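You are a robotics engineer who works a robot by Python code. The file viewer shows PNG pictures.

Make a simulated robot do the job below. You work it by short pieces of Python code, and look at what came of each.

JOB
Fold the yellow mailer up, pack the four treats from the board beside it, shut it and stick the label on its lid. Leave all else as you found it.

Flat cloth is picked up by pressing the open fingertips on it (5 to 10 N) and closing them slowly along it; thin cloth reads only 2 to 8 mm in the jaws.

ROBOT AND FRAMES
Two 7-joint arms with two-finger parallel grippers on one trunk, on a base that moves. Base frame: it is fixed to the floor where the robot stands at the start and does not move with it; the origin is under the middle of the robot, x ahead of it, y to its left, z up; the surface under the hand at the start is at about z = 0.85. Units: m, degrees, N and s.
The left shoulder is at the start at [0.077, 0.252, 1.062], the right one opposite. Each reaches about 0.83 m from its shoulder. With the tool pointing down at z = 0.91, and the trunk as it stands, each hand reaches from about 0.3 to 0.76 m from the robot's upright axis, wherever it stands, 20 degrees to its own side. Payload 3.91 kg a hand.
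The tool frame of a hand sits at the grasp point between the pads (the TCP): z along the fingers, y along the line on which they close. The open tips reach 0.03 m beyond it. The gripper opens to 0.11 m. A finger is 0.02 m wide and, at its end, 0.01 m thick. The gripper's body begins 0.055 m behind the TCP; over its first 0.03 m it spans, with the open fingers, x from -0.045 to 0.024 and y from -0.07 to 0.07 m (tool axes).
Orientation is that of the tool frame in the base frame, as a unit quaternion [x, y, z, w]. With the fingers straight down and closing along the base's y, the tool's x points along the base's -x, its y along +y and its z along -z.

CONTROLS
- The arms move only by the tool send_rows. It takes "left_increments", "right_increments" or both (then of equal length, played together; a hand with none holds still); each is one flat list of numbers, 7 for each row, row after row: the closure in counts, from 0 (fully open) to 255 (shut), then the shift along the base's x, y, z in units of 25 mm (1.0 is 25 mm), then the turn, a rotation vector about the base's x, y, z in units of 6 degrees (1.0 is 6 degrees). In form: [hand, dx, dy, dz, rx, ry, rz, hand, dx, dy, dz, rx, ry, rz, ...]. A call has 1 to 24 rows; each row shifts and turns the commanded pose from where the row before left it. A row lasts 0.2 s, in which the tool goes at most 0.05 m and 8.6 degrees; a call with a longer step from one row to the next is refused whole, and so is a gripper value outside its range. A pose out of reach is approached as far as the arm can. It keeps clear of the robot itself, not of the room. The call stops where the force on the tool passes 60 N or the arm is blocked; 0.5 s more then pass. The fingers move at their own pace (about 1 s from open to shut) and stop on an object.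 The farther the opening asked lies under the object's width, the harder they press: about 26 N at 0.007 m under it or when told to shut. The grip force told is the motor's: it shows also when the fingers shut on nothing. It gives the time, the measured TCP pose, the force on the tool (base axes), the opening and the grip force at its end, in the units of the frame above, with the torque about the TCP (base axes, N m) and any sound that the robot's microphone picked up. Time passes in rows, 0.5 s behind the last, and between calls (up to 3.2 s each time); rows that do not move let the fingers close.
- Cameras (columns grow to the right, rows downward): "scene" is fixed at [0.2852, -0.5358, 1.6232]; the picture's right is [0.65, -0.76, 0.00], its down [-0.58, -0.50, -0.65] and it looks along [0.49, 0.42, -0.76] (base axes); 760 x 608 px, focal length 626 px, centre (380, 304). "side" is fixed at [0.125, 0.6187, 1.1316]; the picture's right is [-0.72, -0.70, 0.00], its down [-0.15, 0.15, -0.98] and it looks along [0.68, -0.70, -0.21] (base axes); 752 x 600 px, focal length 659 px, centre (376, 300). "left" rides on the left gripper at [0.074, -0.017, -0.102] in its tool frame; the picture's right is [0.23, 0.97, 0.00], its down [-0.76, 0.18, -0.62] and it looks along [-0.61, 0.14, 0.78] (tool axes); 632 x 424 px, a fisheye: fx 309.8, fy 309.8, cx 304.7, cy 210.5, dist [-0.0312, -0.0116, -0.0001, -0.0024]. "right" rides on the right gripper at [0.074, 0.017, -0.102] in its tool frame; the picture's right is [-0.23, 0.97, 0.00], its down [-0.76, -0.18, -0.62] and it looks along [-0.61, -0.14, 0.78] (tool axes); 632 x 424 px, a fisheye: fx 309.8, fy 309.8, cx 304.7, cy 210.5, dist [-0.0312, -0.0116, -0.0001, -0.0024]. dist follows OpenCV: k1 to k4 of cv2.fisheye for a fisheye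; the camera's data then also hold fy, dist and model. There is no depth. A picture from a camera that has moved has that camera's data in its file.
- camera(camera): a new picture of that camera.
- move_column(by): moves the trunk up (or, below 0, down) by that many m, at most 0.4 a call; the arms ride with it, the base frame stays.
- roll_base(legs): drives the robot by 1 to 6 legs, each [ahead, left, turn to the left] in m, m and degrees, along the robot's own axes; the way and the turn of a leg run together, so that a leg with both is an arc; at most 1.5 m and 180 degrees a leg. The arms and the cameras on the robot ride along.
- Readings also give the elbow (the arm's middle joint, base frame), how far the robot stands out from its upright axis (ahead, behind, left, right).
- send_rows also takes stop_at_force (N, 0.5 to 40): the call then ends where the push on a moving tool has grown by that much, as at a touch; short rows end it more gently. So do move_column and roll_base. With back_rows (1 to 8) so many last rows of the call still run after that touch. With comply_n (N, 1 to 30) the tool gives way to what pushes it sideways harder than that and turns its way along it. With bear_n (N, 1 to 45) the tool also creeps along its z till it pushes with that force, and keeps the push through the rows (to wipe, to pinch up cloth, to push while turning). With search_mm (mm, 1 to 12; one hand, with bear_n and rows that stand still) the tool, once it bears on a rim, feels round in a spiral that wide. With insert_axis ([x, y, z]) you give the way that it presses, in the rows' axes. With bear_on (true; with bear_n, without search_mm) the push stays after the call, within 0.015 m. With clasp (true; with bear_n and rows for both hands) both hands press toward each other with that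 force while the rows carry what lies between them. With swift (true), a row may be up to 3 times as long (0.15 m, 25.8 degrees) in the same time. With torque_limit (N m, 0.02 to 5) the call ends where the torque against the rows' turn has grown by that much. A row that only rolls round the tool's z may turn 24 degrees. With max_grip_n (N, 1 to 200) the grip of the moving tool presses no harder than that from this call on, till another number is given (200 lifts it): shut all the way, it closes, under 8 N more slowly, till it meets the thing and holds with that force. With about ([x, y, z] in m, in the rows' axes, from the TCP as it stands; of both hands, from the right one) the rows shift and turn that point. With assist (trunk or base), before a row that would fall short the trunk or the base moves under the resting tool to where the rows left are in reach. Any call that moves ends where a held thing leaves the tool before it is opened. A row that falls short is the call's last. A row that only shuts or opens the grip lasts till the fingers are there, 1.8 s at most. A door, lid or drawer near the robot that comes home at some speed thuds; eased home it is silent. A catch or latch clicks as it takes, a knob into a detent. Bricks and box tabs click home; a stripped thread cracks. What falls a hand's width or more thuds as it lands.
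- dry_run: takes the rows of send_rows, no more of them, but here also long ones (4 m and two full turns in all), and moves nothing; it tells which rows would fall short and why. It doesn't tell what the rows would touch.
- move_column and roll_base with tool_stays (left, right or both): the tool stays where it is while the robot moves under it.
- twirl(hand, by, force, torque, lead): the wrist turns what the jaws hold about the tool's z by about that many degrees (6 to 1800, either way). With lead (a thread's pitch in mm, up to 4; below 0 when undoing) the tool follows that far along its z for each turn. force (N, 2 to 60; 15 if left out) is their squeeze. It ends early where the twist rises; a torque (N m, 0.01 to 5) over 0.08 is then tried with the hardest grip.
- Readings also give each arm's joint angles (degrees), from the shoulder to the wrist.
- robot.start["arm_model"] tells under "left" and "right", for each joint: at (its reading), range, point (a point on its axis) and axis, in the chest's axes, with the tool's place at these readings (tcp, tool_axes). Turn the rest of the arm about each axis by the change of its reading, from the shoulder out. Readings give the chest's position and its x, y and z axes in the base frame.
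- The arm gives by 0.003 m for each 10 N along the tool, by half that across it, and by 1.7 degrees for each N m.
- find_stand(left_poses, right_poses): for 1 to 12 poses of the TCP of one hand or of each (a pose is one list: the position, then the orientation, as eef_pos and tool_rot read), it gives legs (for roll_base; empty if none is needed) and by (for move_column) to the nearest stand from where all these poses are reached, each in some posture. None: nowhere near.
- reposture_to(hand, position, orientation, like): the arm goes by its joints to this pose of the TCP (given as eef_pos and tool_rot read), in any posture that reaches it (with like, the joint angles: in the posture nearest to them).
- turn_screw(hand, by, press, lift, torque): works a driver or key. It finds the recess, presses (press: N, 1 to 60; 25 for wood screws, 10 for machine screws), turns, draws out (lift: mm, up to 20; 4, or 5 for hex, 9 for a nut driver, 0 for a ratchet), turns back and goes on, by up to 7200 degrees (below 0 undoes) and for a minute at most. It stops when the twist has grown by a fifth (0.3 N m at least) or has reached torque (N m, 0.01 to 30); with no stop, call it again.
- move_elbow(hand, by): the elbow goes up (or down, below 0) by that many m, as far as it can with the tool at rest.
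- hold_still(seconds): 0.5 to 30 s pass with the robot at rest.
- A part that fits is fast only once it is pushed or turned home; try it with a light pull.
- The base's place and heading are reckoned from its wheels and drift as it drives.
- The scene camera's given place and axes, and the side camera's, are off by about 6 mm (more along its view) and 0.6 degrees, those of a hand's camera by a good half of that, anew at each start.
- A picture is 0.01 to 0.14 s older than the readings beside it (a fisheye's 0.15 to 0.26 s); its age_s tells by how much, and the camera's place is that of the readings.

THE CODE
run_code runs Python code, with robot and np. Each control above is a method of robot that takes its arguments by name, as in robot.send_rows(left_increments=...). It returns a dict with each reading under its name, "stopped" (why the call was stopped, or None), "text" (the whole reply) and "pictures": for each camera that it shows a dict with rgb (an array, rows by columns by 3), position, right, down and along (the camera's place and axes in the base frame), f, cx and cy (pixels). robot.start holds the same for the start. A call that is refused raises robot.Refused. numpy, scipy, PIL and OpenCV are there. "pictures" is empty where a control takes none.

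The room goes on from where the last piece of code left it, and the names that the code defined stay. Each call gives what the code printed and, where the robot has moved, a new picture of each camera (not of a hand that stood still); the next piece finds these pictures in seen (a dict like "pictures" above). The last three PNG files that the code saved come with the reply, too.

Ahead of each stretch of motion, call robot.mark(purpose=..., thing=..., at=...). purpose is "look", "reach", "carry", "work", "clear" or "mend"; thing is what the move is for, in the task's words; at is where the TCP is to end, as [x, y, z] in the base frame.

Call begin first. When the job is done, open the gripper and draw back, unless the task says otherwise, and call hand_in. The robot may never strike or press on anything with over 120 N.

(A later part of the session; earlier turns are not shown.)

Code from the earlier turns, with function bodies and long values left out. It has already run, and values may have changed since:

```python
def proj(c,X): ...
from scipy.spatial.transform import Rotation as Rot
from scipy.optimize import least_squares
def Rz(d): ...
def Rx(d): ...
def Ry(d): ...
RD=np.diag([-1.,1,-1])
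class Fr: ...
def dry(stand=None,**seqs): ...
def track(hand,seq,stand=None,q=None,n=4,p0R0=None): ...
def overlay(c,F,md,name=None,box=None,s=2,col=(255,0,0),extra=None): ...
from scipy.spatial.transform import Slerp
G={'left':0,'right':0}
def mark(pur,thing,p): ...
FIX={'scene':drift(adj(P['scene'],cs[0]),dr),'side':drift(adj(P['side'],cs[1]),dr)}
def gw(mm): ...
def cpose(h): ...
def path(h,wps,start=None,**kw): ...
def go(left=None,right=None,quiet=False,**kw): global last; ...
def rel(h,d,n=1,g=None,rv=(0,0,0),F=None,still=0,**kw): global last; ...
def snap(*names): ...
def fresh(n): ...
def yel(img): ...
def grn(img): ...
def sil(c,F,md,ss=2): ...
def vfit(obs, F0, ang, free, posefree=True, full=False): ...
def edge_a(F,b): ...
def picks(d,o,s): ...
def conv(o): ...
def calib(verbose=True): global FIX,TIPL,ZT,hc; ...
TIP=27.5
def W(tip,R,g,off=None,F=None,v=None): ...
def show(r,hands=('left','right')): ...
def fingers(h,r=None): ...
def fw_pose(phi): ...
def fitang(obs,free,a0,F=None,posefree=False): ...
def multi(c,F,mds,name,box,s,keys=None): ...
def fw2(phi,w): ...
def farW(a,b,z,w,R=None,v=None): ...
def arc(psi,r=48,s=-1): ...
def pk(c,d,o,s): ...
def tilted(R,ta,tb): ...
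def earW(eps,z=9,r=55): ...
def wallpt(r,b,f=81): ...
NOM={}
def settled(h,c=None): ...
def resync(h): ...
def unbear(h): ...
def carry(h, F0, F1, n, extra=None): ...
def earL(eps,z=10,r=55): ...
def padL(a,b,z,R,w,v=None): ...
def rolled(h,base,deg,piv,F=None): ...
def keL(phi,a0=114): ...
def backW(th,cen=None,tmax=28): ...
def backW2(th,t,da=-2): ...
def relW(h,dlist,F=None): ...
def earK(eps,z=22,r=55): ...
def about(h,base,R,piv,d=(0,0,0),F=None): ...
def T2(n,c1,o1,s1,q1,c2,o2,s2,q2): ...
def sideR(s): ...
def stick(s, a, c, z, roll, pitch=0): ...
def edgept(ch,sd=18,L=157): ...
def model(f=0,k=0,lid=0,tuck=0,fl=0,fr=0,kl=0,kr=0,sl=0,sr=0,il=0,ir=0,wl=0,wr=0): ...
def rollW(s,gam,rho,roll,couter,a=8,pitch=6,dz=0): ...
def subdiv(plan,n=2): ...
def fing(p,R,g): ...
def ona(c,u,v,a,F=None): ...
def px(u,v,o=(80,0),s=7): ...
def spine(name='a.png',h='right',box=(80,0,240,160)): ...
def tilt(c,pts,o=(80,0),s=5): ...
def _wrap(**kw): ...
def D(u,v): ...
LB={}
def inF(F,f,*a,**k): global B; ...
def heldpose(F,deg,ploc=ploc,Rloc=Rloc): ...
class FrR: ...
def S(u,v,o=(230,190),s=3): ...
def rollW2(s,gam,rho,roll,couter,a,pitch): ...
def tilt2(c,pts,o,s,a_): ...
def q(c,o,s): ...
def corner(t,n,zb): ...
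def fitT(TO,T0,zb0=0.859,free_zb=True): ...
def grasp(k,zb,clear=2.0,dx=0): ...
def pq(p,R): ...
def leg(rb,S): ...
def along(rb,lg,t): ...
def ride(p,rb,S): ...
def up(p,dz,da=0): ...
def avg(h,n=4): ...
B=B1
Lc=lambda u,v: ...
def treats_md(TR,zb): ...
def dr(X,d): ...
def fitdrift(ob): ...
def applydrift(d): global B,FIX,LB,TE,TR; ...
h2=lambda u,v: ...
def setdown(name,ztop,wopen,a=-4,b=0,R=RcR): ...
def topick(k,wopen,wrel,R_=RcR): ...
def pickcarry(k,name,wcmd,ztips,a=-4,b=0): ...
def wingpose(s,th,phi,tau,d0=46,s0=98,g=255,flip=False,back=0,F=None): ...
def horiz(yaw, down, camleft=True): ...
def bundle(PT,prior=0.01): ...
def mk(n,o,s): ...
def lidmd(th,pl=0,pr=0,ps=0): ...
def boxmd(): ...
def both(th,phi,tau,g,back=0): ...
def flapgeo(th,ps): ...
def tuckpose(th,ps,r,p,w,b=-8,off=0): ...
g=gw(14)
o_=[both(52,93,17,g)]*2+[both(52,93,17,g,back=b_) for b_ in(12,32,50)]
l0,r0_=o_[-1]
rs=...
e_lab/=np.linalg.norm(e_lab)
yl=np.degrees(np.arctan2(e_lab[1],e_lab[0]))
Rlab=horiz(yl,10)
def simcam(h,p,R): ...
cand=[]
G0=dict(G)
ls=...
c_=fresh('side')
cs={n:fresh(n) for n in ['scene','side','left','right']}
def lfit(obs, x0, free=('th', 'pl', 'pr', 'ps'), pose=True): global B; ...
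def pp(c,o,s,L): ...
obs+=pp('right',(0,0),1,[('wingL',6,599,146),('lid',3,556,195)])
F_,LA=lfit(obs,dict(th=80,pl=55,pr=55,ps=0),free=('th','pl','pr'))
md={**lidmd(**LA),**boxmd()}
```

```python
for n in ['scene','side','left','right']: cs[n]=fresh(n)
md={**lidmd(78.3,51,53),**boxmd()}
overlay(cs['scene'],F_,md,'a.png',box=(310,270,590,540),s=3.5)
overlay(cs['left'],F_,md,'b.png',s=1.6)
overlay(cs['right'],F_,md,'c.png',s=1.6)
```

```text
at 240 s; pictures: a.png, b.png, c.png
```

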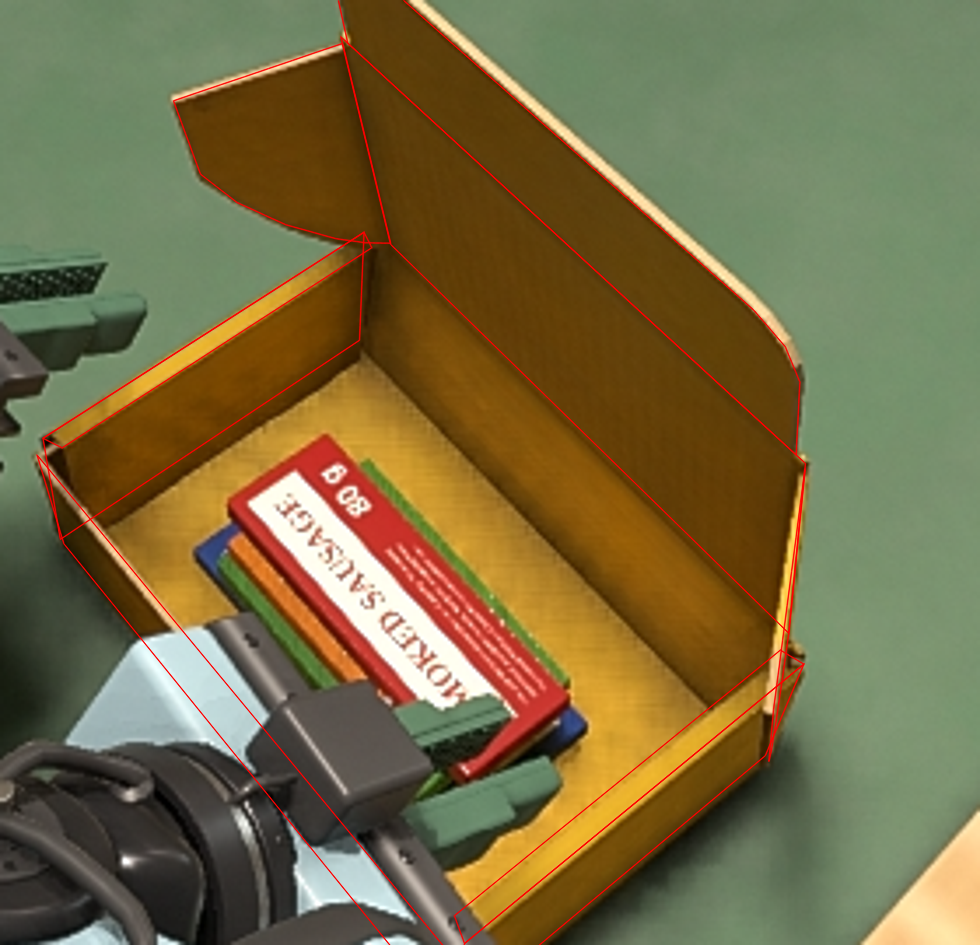

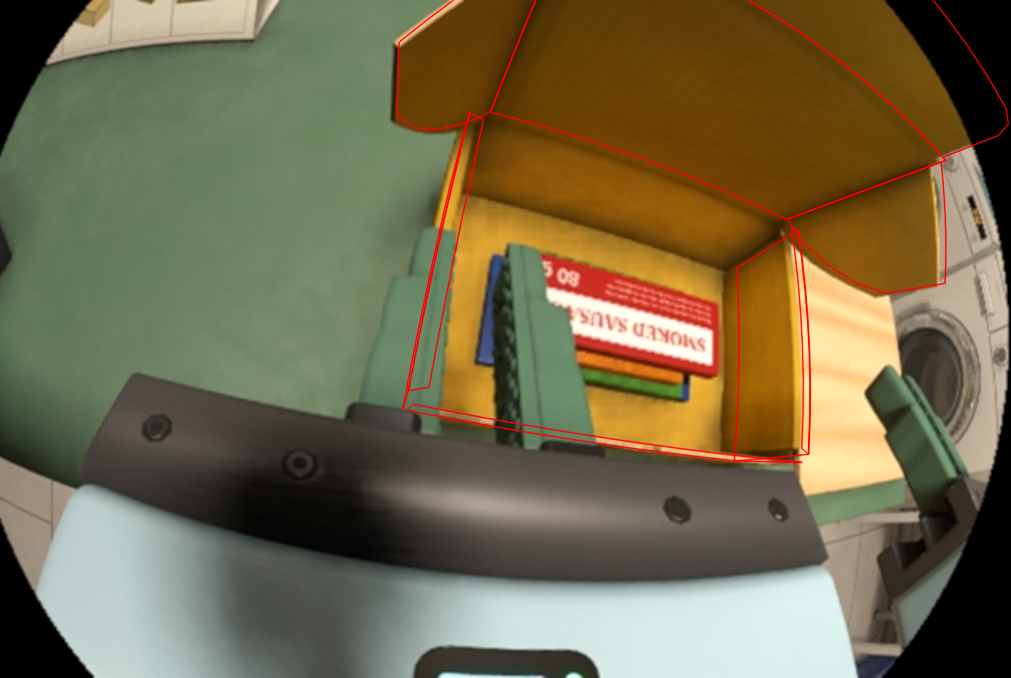

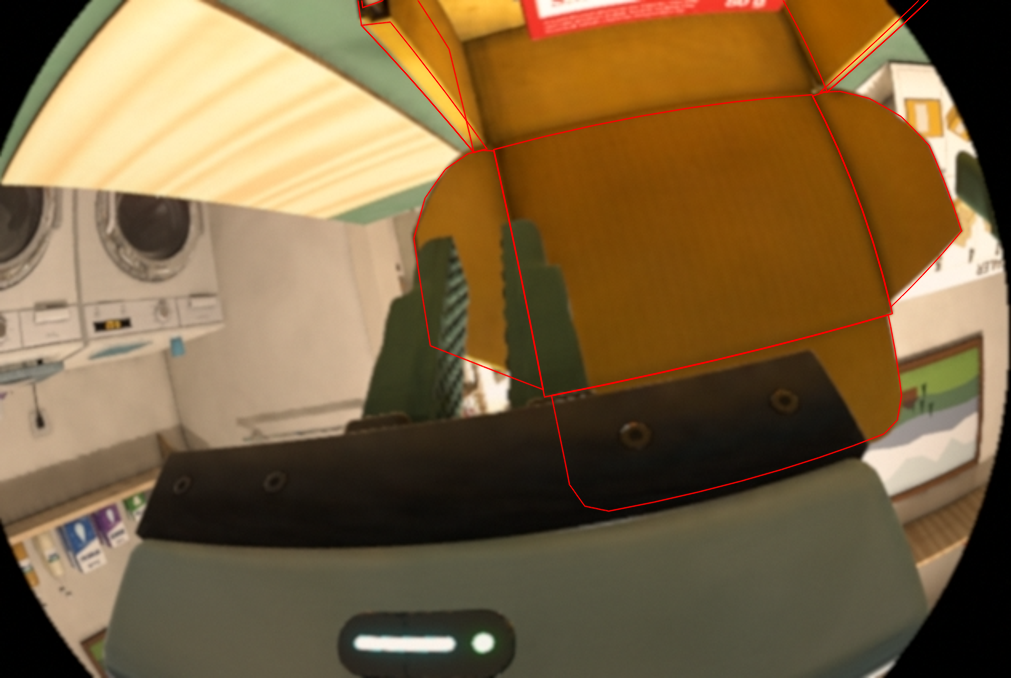

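```python
B=F_
TH0,PL0,PR0=78.3,51,53.5
def wp2(s,th,phi,tau,g,back=0): return wingpose(s,th,phi,tau,s0=96,g=g,flip=(s>0),back=back)
def tipof(a): return B.inv(a[0]+a[1][:,2]*TIP/1000)
seqs={}
for h,s,ph in(('left',1,PL0),('right',-1,PR0)):
    pre=wp2(s,TH0,ph,20,gw(26),44);mid=wp2(s,TH0,ph,20,gw(26),24);fin=wp2(s,TH0,ph,20,gw(26),0)
    p0,R0=cpose(h)
    Rm=Slerp([0,1],Rot.from_matrix([R0,pre[1]]))(0.6).as_matrix()
    via=W((-30,s*130,198),B.R.T@Rm,gw(24))
    seqs[h]=(via,pre,mid+(0.025,),fin+(0.025,))
    print(h,tipof((p0,R0)).round(),[tipof(a).round() for a in seqs[h]])
n=max(len(path(h,seqs[h])) for h in seqs)
SL,SR=[path(h,seqs[h],nmin=n) for h in('left','right')]
print(len(SL),len(SR));print(dry(left=SL,right=SR))
ql=track('left',SL[::2]+SL[-1:]);qr=track('right',SR[::2]+SR[-1:])
for h,S in(('left',SL),('right',SR)): print([tuple(tipof(a).round().astype(int)) for a in S])
st=[(84,65,20),(87,82,20),(86,95,20),(76,95,20),(64,95,19),(52,94.5,17)]
track('left',[wp2(1,*a,255) for a in st],q=ql);track('right',[wp2(-1,*a,255) for a in st],q=qr)
```

```text
left [-50. 107. 154.] [array([-30., 130., 198.]), array([  8., 146., 202.]), array([ 17., 142., 185.]), array([ 28., 137., 164.])]
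right [ -55. -102.  154.] [array([ -30., -130.,  198.]), array([   7., -144.,  202.]), array([  16., -140.,  185.]), array([  27., -135.,  164.])]
10 10
every row is in reach
l [ 148   31  -95  138 -121   93  106] err 0mm 0.0 elbow [0.51 0.14 1.19] wrist [ 0.41 -0.15  1.15]
l [ 143   38  -85  133 -112   89   82] err 0mm 0.0 elbow [0.5  0.18 1.17] wrist [ 0.44 -0.12  1.19]
l [ 141   42  -80  126 -102   86   60] err 0mm 0.0 elbow [0.5  0.19 1.16] wrist [ 0.48 -0.11  1.22]
l [140  42 -79 114 -93  85  37] err 0mm 0.0 elbow [0.5  0.19 1.15] wrist [ 0.54 -0.1   1.24]
l [136  40 -81 110 -95  83  32] err 0mm 0.0 elbow [0.51 0.18 1.14] wrist [ 0.57 -0.11  1.22]
l [136  40 -81 110 -96  82  32] err 0mm 0.0 elbow [0.51 0.18 1.13] wrist [ 0.57 -0.11  1.21]
r [146  38 -94 141  58 -94 103] err 0mm 0.0 elbow [ 0.34 -0.68  1.18] wrist [ 0.37 -0.37  1.15]
r [142  45 -84 135  69 -89  78] err 0mm 0.0 elbow [ 0.32 -0.7   1.16] wrist [ 0.39 -0.41  1.19]
r [140  48 -79 127  79 -86  56] err 0mm 0.0 elbow [ 0.31 -0.72  1.15] wrist [ 0.42 -0.44  1.22]
r [139  47 -78 115  87 -85  35] err 0mm 0.0 elbow [ 0.31 -0.71  1.14] wrist [ 0.47 -0.47  1.24]
r [136  45 -80 112  86 -83  30] err 0mm 0.0 elbow [ 0.32 -0.71  1.13] wrist [ 0.5  -0.47  1.21]
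r [135  45 -81 111  84 -82  30] err 0mm 0.0 elbow [ 0.33 -0.71  1.13] wrist [ 0.51 -0.47  1.2 ]
[(np.int64(-50), np.int64(110), np.int64(163)), (np.int64(-47), np.int64(115), np.int64(176)), (np.int64(-42), np.int64(121), np.int64(187)), (np.int64(-35), np.int64(127), np.int64(195)), (np.int64(-27), np.int64(132), np.int64(199)), (np.int64(-13), np.int64(139), np.int64(201)), (np.int64(3), np.int64(145), np.int64(203)), (np.int64(13), np.int64(144), np.int64(195)), (np.int64(23), np.int64(139), np.int64(174)), (np.int64(28), np.int64(137), np.int64(164))]
[(np.int64(-53), np.int64(-107), np.int64(163)), (np.int64(-49), np.int64(-114), np.int64(177)), (np.int64(-43), np.int64(-120), np.int64(188)), (np.int64(-35), np.int64(-126), np.int64(195)), (np.int64(-27), np.int64(-132), np.int64(199)), (np.int64(-13), np.int64(-139), np.int64(201)), (np.int64(1), np.int64(-144), np.int64(202)), (np.int64(12), np.int64(-142), np.int64(194)), (np.int64(22), np.int64(-137), np.int64(173)), (np.int64(27), np.int64(-135), np.int64(164))]
l [138  35 -83 105 -94  86  46] err 0mm 0.0 elbow [0.52 0.16 1.15] wrist [ 0.58 -0.14  1.22]
l [141  29 -87 101 -92  90  64] err 0mm 0.0 elbow [0.52 0.13 1.17] wrist [ 0.58 -0.17  1.22]
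l [144  25 -90 100 -93  92  80] err 0mm 0.0 elbow [0.52 0.1  1.18] wrist [ 0.57 -0.2   1.22]
l [ 144   28  -92  112 -103   89   90] err 0mm 0.0 elbow [0.52 0.12 1.18] wrist [ 0.52 -0.19  1.19]
l [ 144   29  -95  124 -116   90  101] err 0mm 0.0 elbow [0.52 0.12 1.17] wrist [ 0.47 -0.18  1.15]
l [ 145   27 -103  132 -130   91  113] err 0mm 0.0 elbow [0.52 0.12 1.18] wrist [ 0.44 -0.17  1.1 ]
r [137  40 -82 106  87 -86  41] err 0mm 0.0 elbow [ 0.34 -0.69  1.14] wrist [ 0.52 -0.45  1.22]
r [141  34 -86 103  88 -90  60] err 0mm 0.0 elbow [ 0.36 -0.66  1.16] wrist [ 0.54 -0.42  1.22]
r [143  31 -89 102  87 -92  76] err 0mm 0.0 elbow [ 0.37 -0.65  1.17] wrist [ 0.53 -0.39  1.22]
r [143  34 -91 115  77 -89  85] err 0mm 0.0 elbow [ 0.36 -0.66  1.17] wrist [ 0.49 -0.38  1.19]
r [142  36 -94 127  62 -89  96] err 0mm 0.0 elbow [ 0.35 -0.67  1.16] wrist [ 0.44 -0.37  1.15]
r [140  36 -99 135  47 -91 106] err 0mm 0.0 elbow [ 0.36 -0.67  1.15] wrist [ 0.4  -0.37  1.1 ]
at 240 s; pictures: scene, side
```

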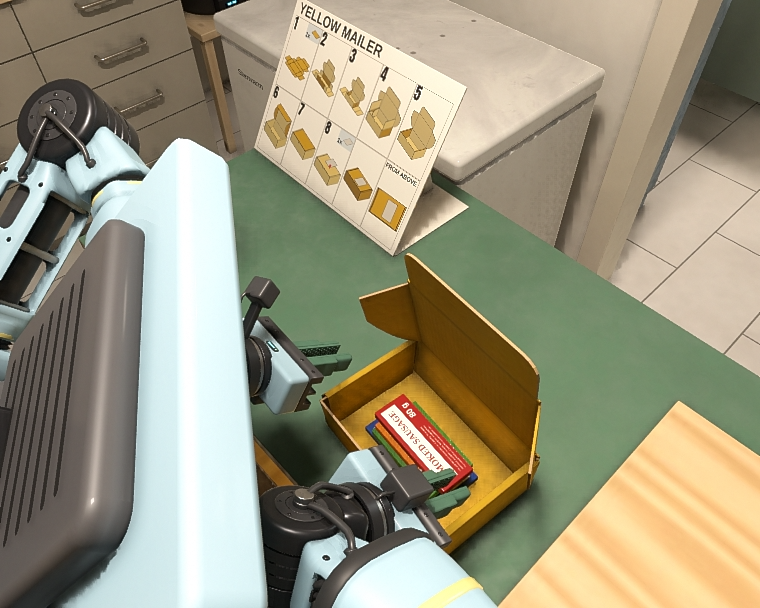

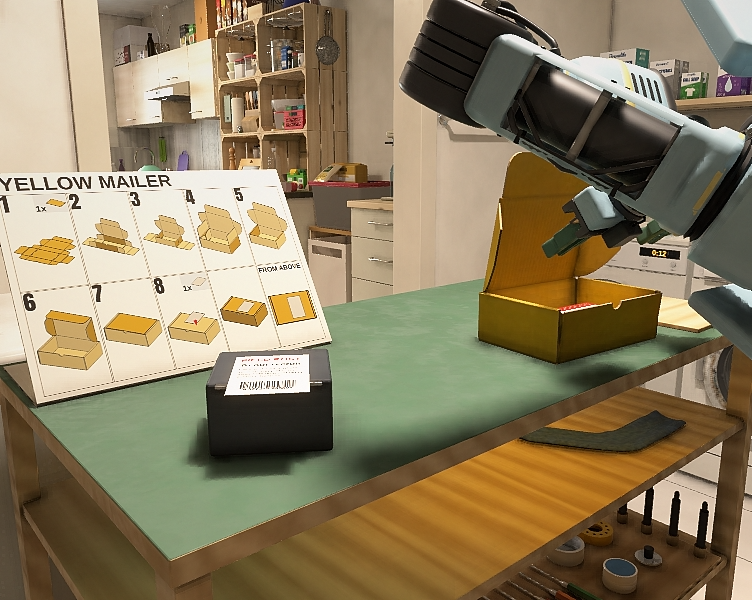

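```python
mark('mend','yellow mailer (both lid wings, after the lid sprang back)',SL[-1][0])
go(left=SL,right=SR)
for n in ['scene','side','left','right']: cs[n]=fresh(n)
overlay(cs['scene'],B,md,'a.png',box=(310,230,590,540),s=3)
overlay(cs['left'],B,md,'b.png',s=1.6)
overlay(cs['right'],B,md,'c.png',s=1.6)
```

```text
t 242.8 stopped None
left tcp [ 14.4 143.4 187.6] tip [ 26.8 137.6 163.7] z [ 0.45 -0.21 -0.87] F [0.1 0.8 0.3] T [-0.    0.01 -0.01] w 0.0255 g 0.1 q [145  40 -93 110 -91  75  33] el [0.49 0.19 1.17]
right tcp [  13.5 -141.   187.6] tip [  26.1 -135.5  163.8] z [ 0.46  0.2  -0.87] F [-1.5  0.6 -0.5] T [-0.    0.01  0.01] w 0.0254 g 0.1 q [145  45 -93 111  89 -74  30] el [ 0.31 -0.71  1.16]
  > stops so far: 1, the hardest at 86 N
at 243 s; pictures: scene, right, left, side, a.png, b.png, c.png
```

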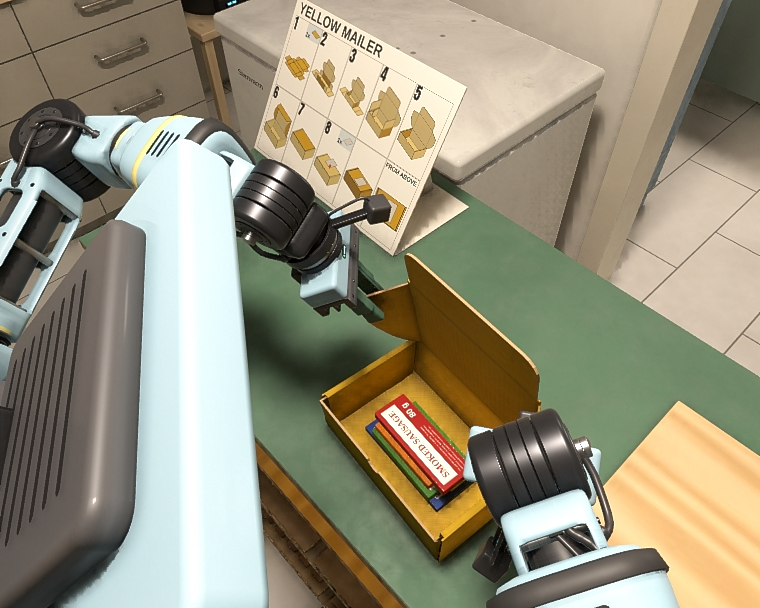

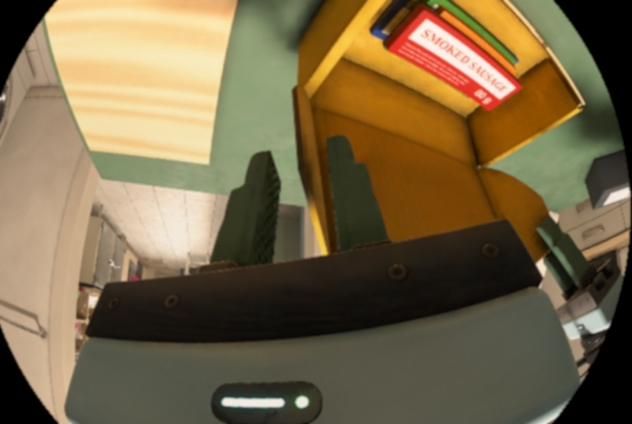

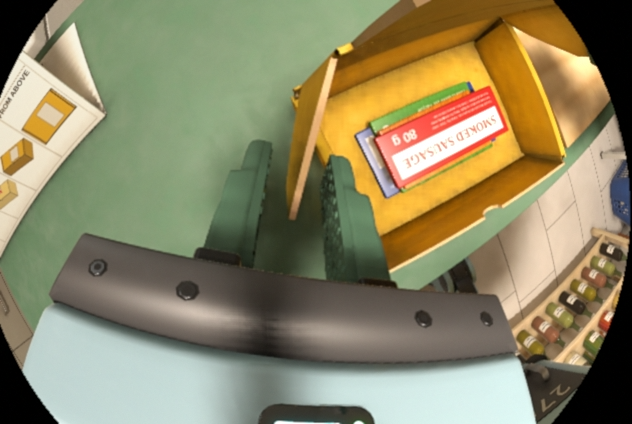

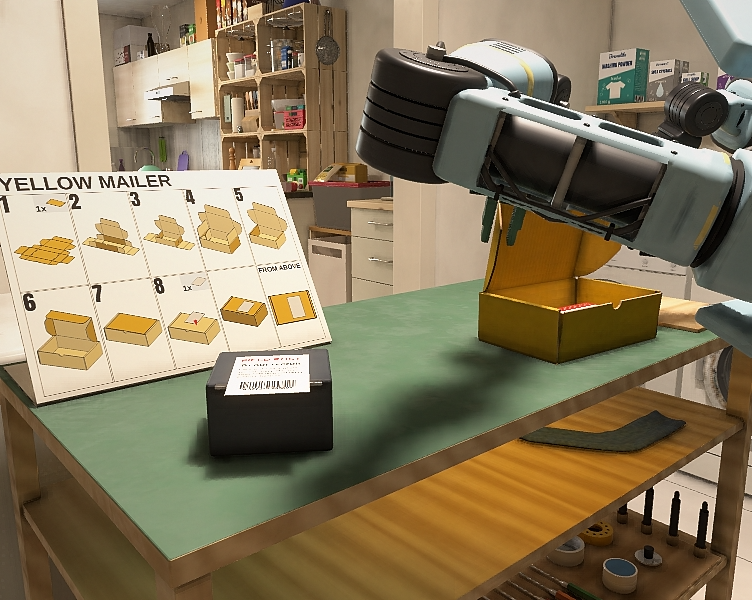

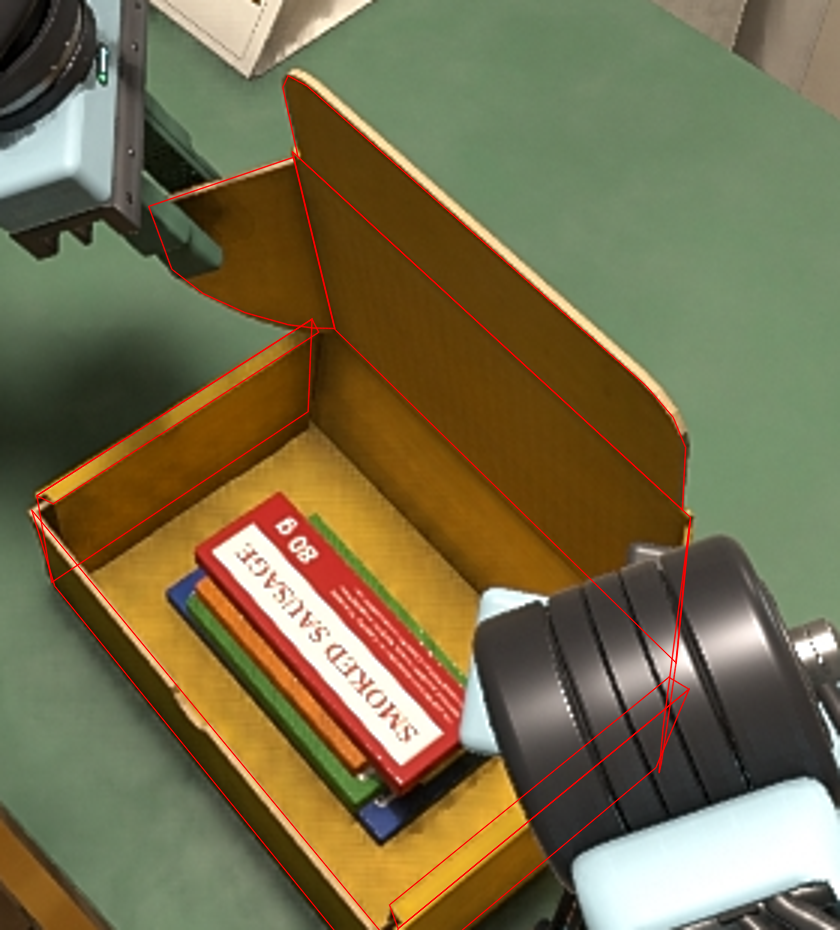

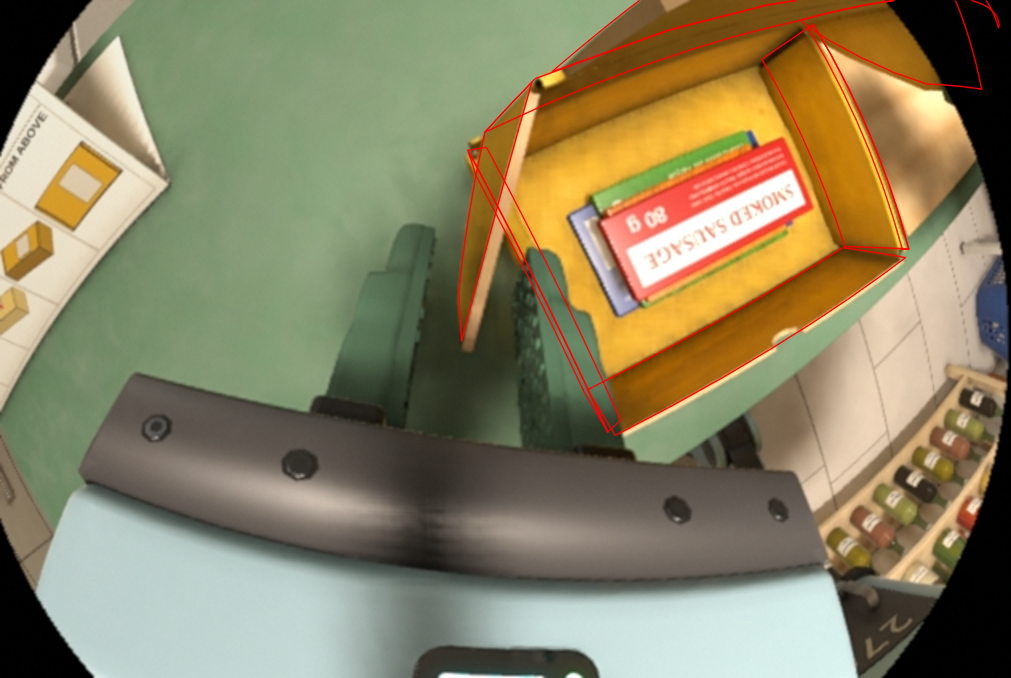

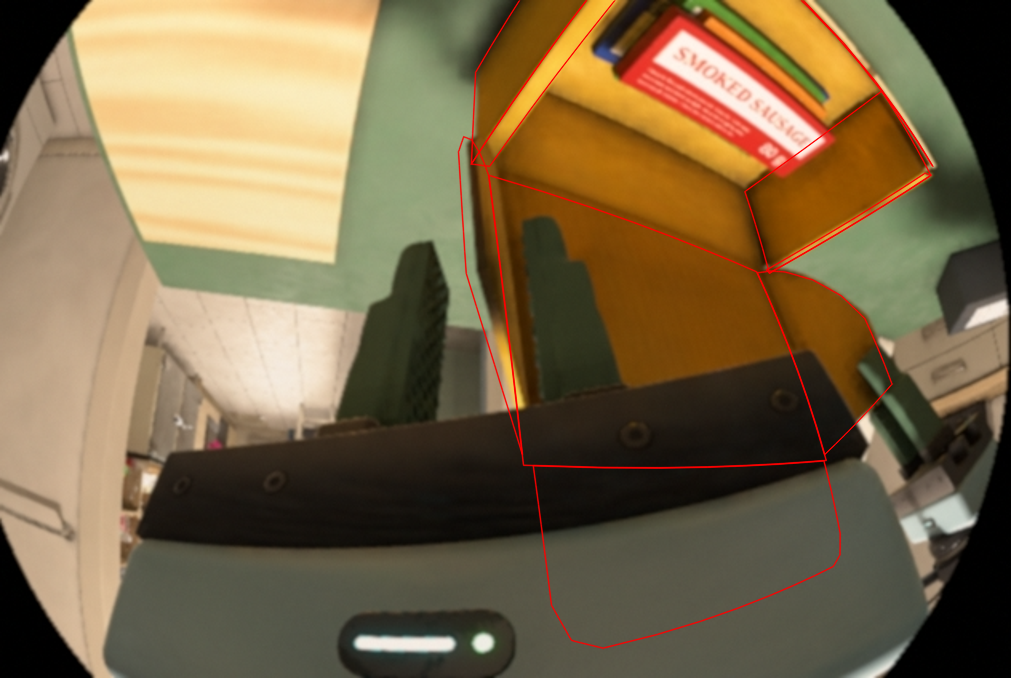

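```python
def dual(states,**kw):
    A={'left':[wp2(1,*a[0]) for a in states],'right':[wp2(-1,*a[1]) for a in states]}
    n=max(len(path(h,A[h],**kw)) for h in A)
    return [path(h,A[h],nmin=n,**kw) for h in('left','right')]
fin=wp2(1,52,94.5,17,255)
mark('work','yellow mailer (fold the wings in and lower the lid)',fin[0])
go(left=[cpose('left')+(255,)]*3,right=[cpose('right')+(255,)]*3,max_grip_n=12)
st=[((82,58,20,255),(82,60,20,255)),((85,68,20,255),(85,69,20,255)),((87,82,20,255),)*2,((87,95.5,20,255),)*2]
SL,SR=dual(st);go(left=SL,right=SR)
cs['scene']=fresh('scene');overlay(cs['scene'],B,{**lidmd(87,95.5,95.5),**boxmd()},'a.png',box=(310,230,590,540),s=3)
cs['left']=fresh('left');overlay(cs['left'],B,{**lidmd(87,95.5,95.5),**boxmd()},'b.png',s=1.6)
cs['right']=fresh('right');overlay(cs['right'],B,{**lidmd(87,95.5,95.5),**boxmd()},'c.png',s=1.6)
```

```text
t 245.1 stopped None
left tcp [ 14.5 143.8 187.5] tip [ 26.9 137.9 163.6] z [ 0.45 -0.21 -0.87] F [ 0.4  0.2 -0.4] T [-0.02  0.01  0.01] w 0.0028 g 13.6 q [145  41 -93 110 -91  75  33] el [0.49 0.19 1.17]
right tcp [  13.2 -139.8  189.1] tip [  25.7 -134.2  165.3] z [ 0.45  0.2  -0.87] F [-0.5 -0.1  0. ] T [0.05 0.01 0.05] w 0.0024 g 13.2 q [145  45 -93 111  89 -74  30] el [ 0.31 -0.71  1.16]
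  > stops so far: 1, the hardest at 86 N
t 247.2 stopped None
left tcp [ 18.3 103.9 197. ] tip [ 29.  104.8 171.7] z [ 0.39  0.03 -0.92] F [-0.1 -0.8 -0.3] T [-0.04  0.02 -0.14] w 0.0027 g 13.6 q [150  25 -97  99 -87  86  79] el [0.51 0.1  1.21]
right tcp [ 20.6 -99.5 196.6] tip [  31.3 -100.5  171.3] z [ 0.39 -0.04 -0.92] F [ 0.6  0.9 -1.6] T [-0.01  0.01  0.09] w 0.0026 g 13.3 q [149  30 -96 100  92 -87  75] el [ 0.36 -0.64  1.2 ]
  > stops so far: 1, the hardest at 86 N
at 247 s; pictures: scene, right, left, side, a.png, b.png, c.png
```

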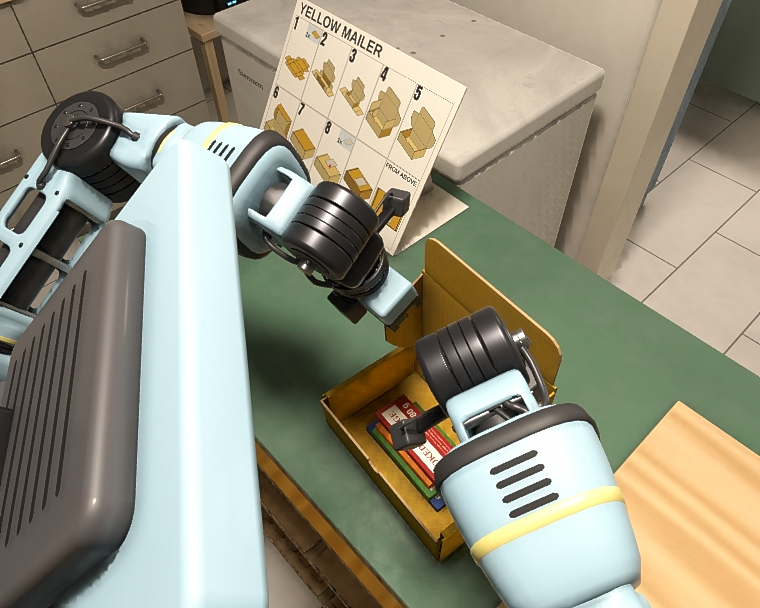

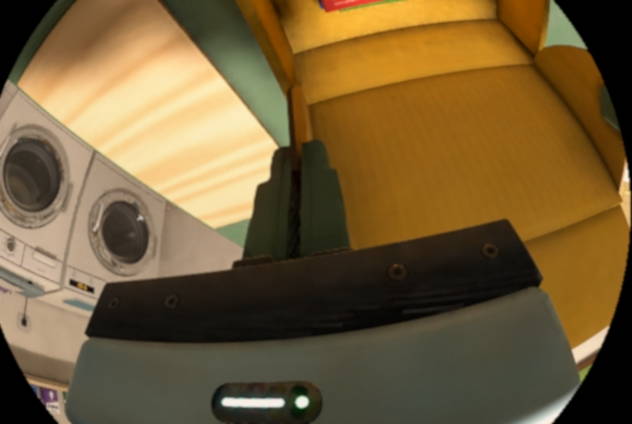

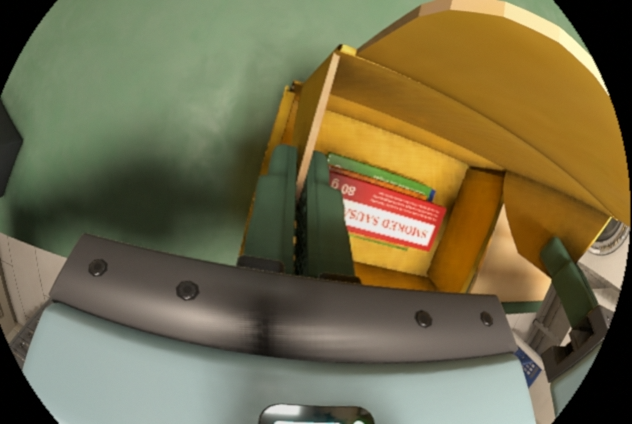

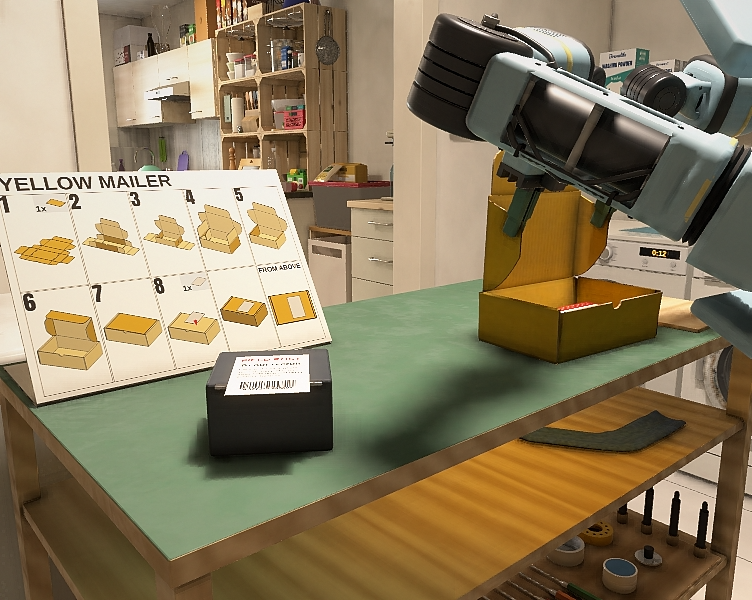

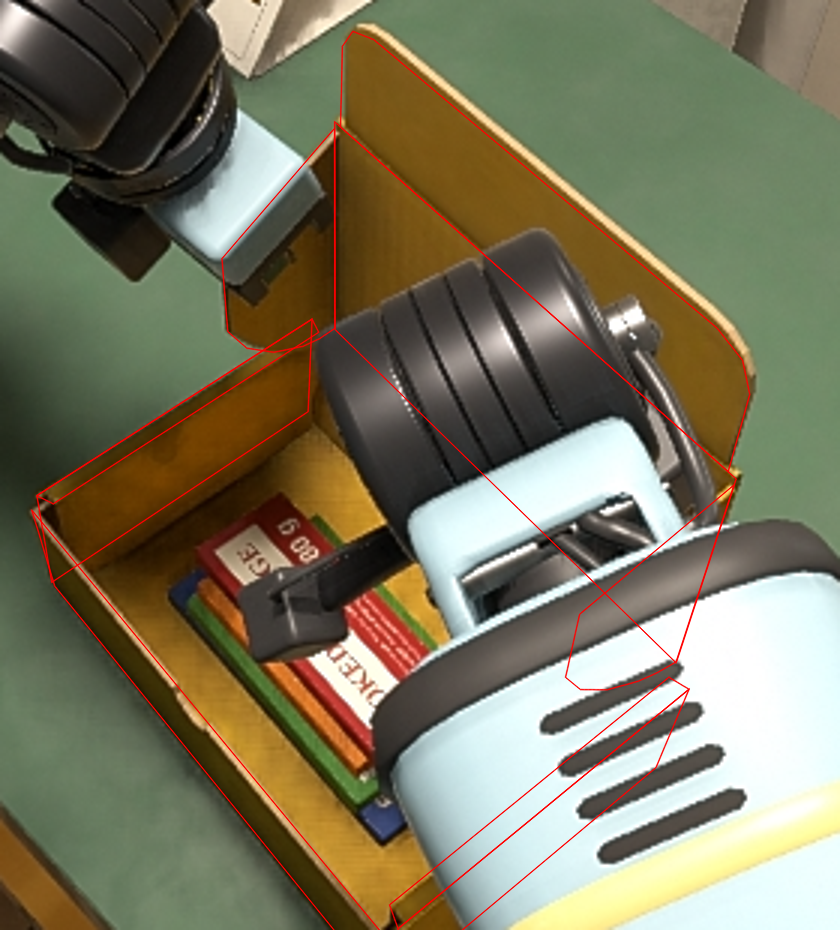

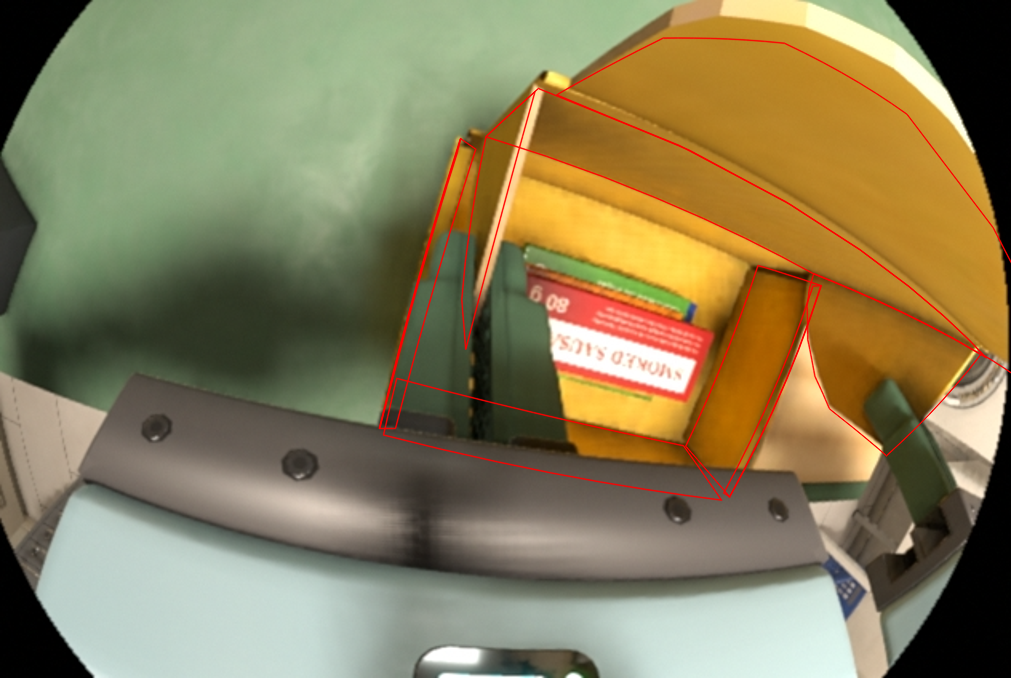

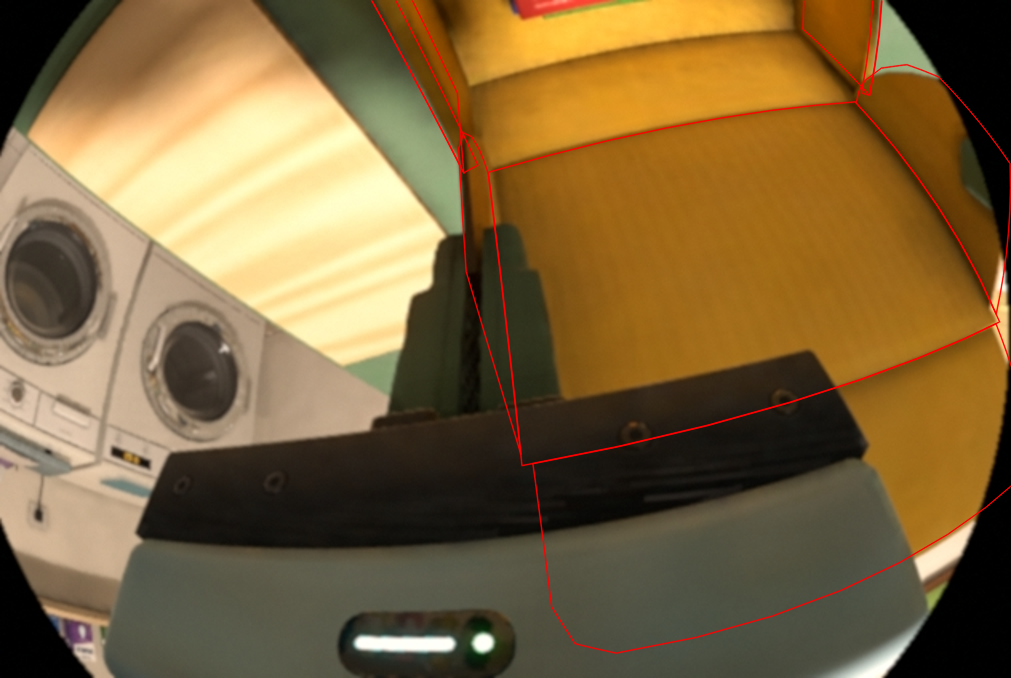

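```python
st=[((a,ph,t,255),)*2 for a,ph,t in((80,95.5,20),(73,95.5,20),(66,95,19.5),(59,95,18.5),(52,94.5,17))]
SL,SR=dual(st);print(len(SL));go(left=SL,right=SR,stop_at_force=12)
md={**lidmd(52,94.5,94.5),**boxmd()}
for n in ['scene','side','left','right']: cs[n]=fresh(n)
overlay(cs['scene'],B,md,'a.png',box=(280,260,590,570),s=3)
overlay(cs['side'],B,md,'b.png',box=(440,140,720,380),s=3.5)
overlay(cs['right'],B,md,'c.png',s=1.6)
```

```text
6
t 250.9 stopped None
left tcp [-37.7 105.6 142.6] tip [-15.1 106.2 126.9] z [ 0.82  0.02 -0.57] F [ 1.9 -1.   4. ] T [ 0.12 -0.29 -0.15] w 0.0027 g 13.5 q [ 151   27 -109  133 -128   87  116] el [0.51 0.11 1.2 ]
right tcp [ -35.9 -101.3  144.5] tip [ -13.3 -101.9  128.9] z [ 0.82 -0.02 -0.57] F [0.2 0.7 1.6] T [-0.15 -0.24  0.09] w 0.0026 g 13.3 q [ 148   34 -107  135   49  -87  110] el [ 0.35 -0.66  1.18]
  > stops so far: 1, the hardest at 86 N
at 251 s; pictures: scene, right, left, side, a.png, b.png, c.png
```

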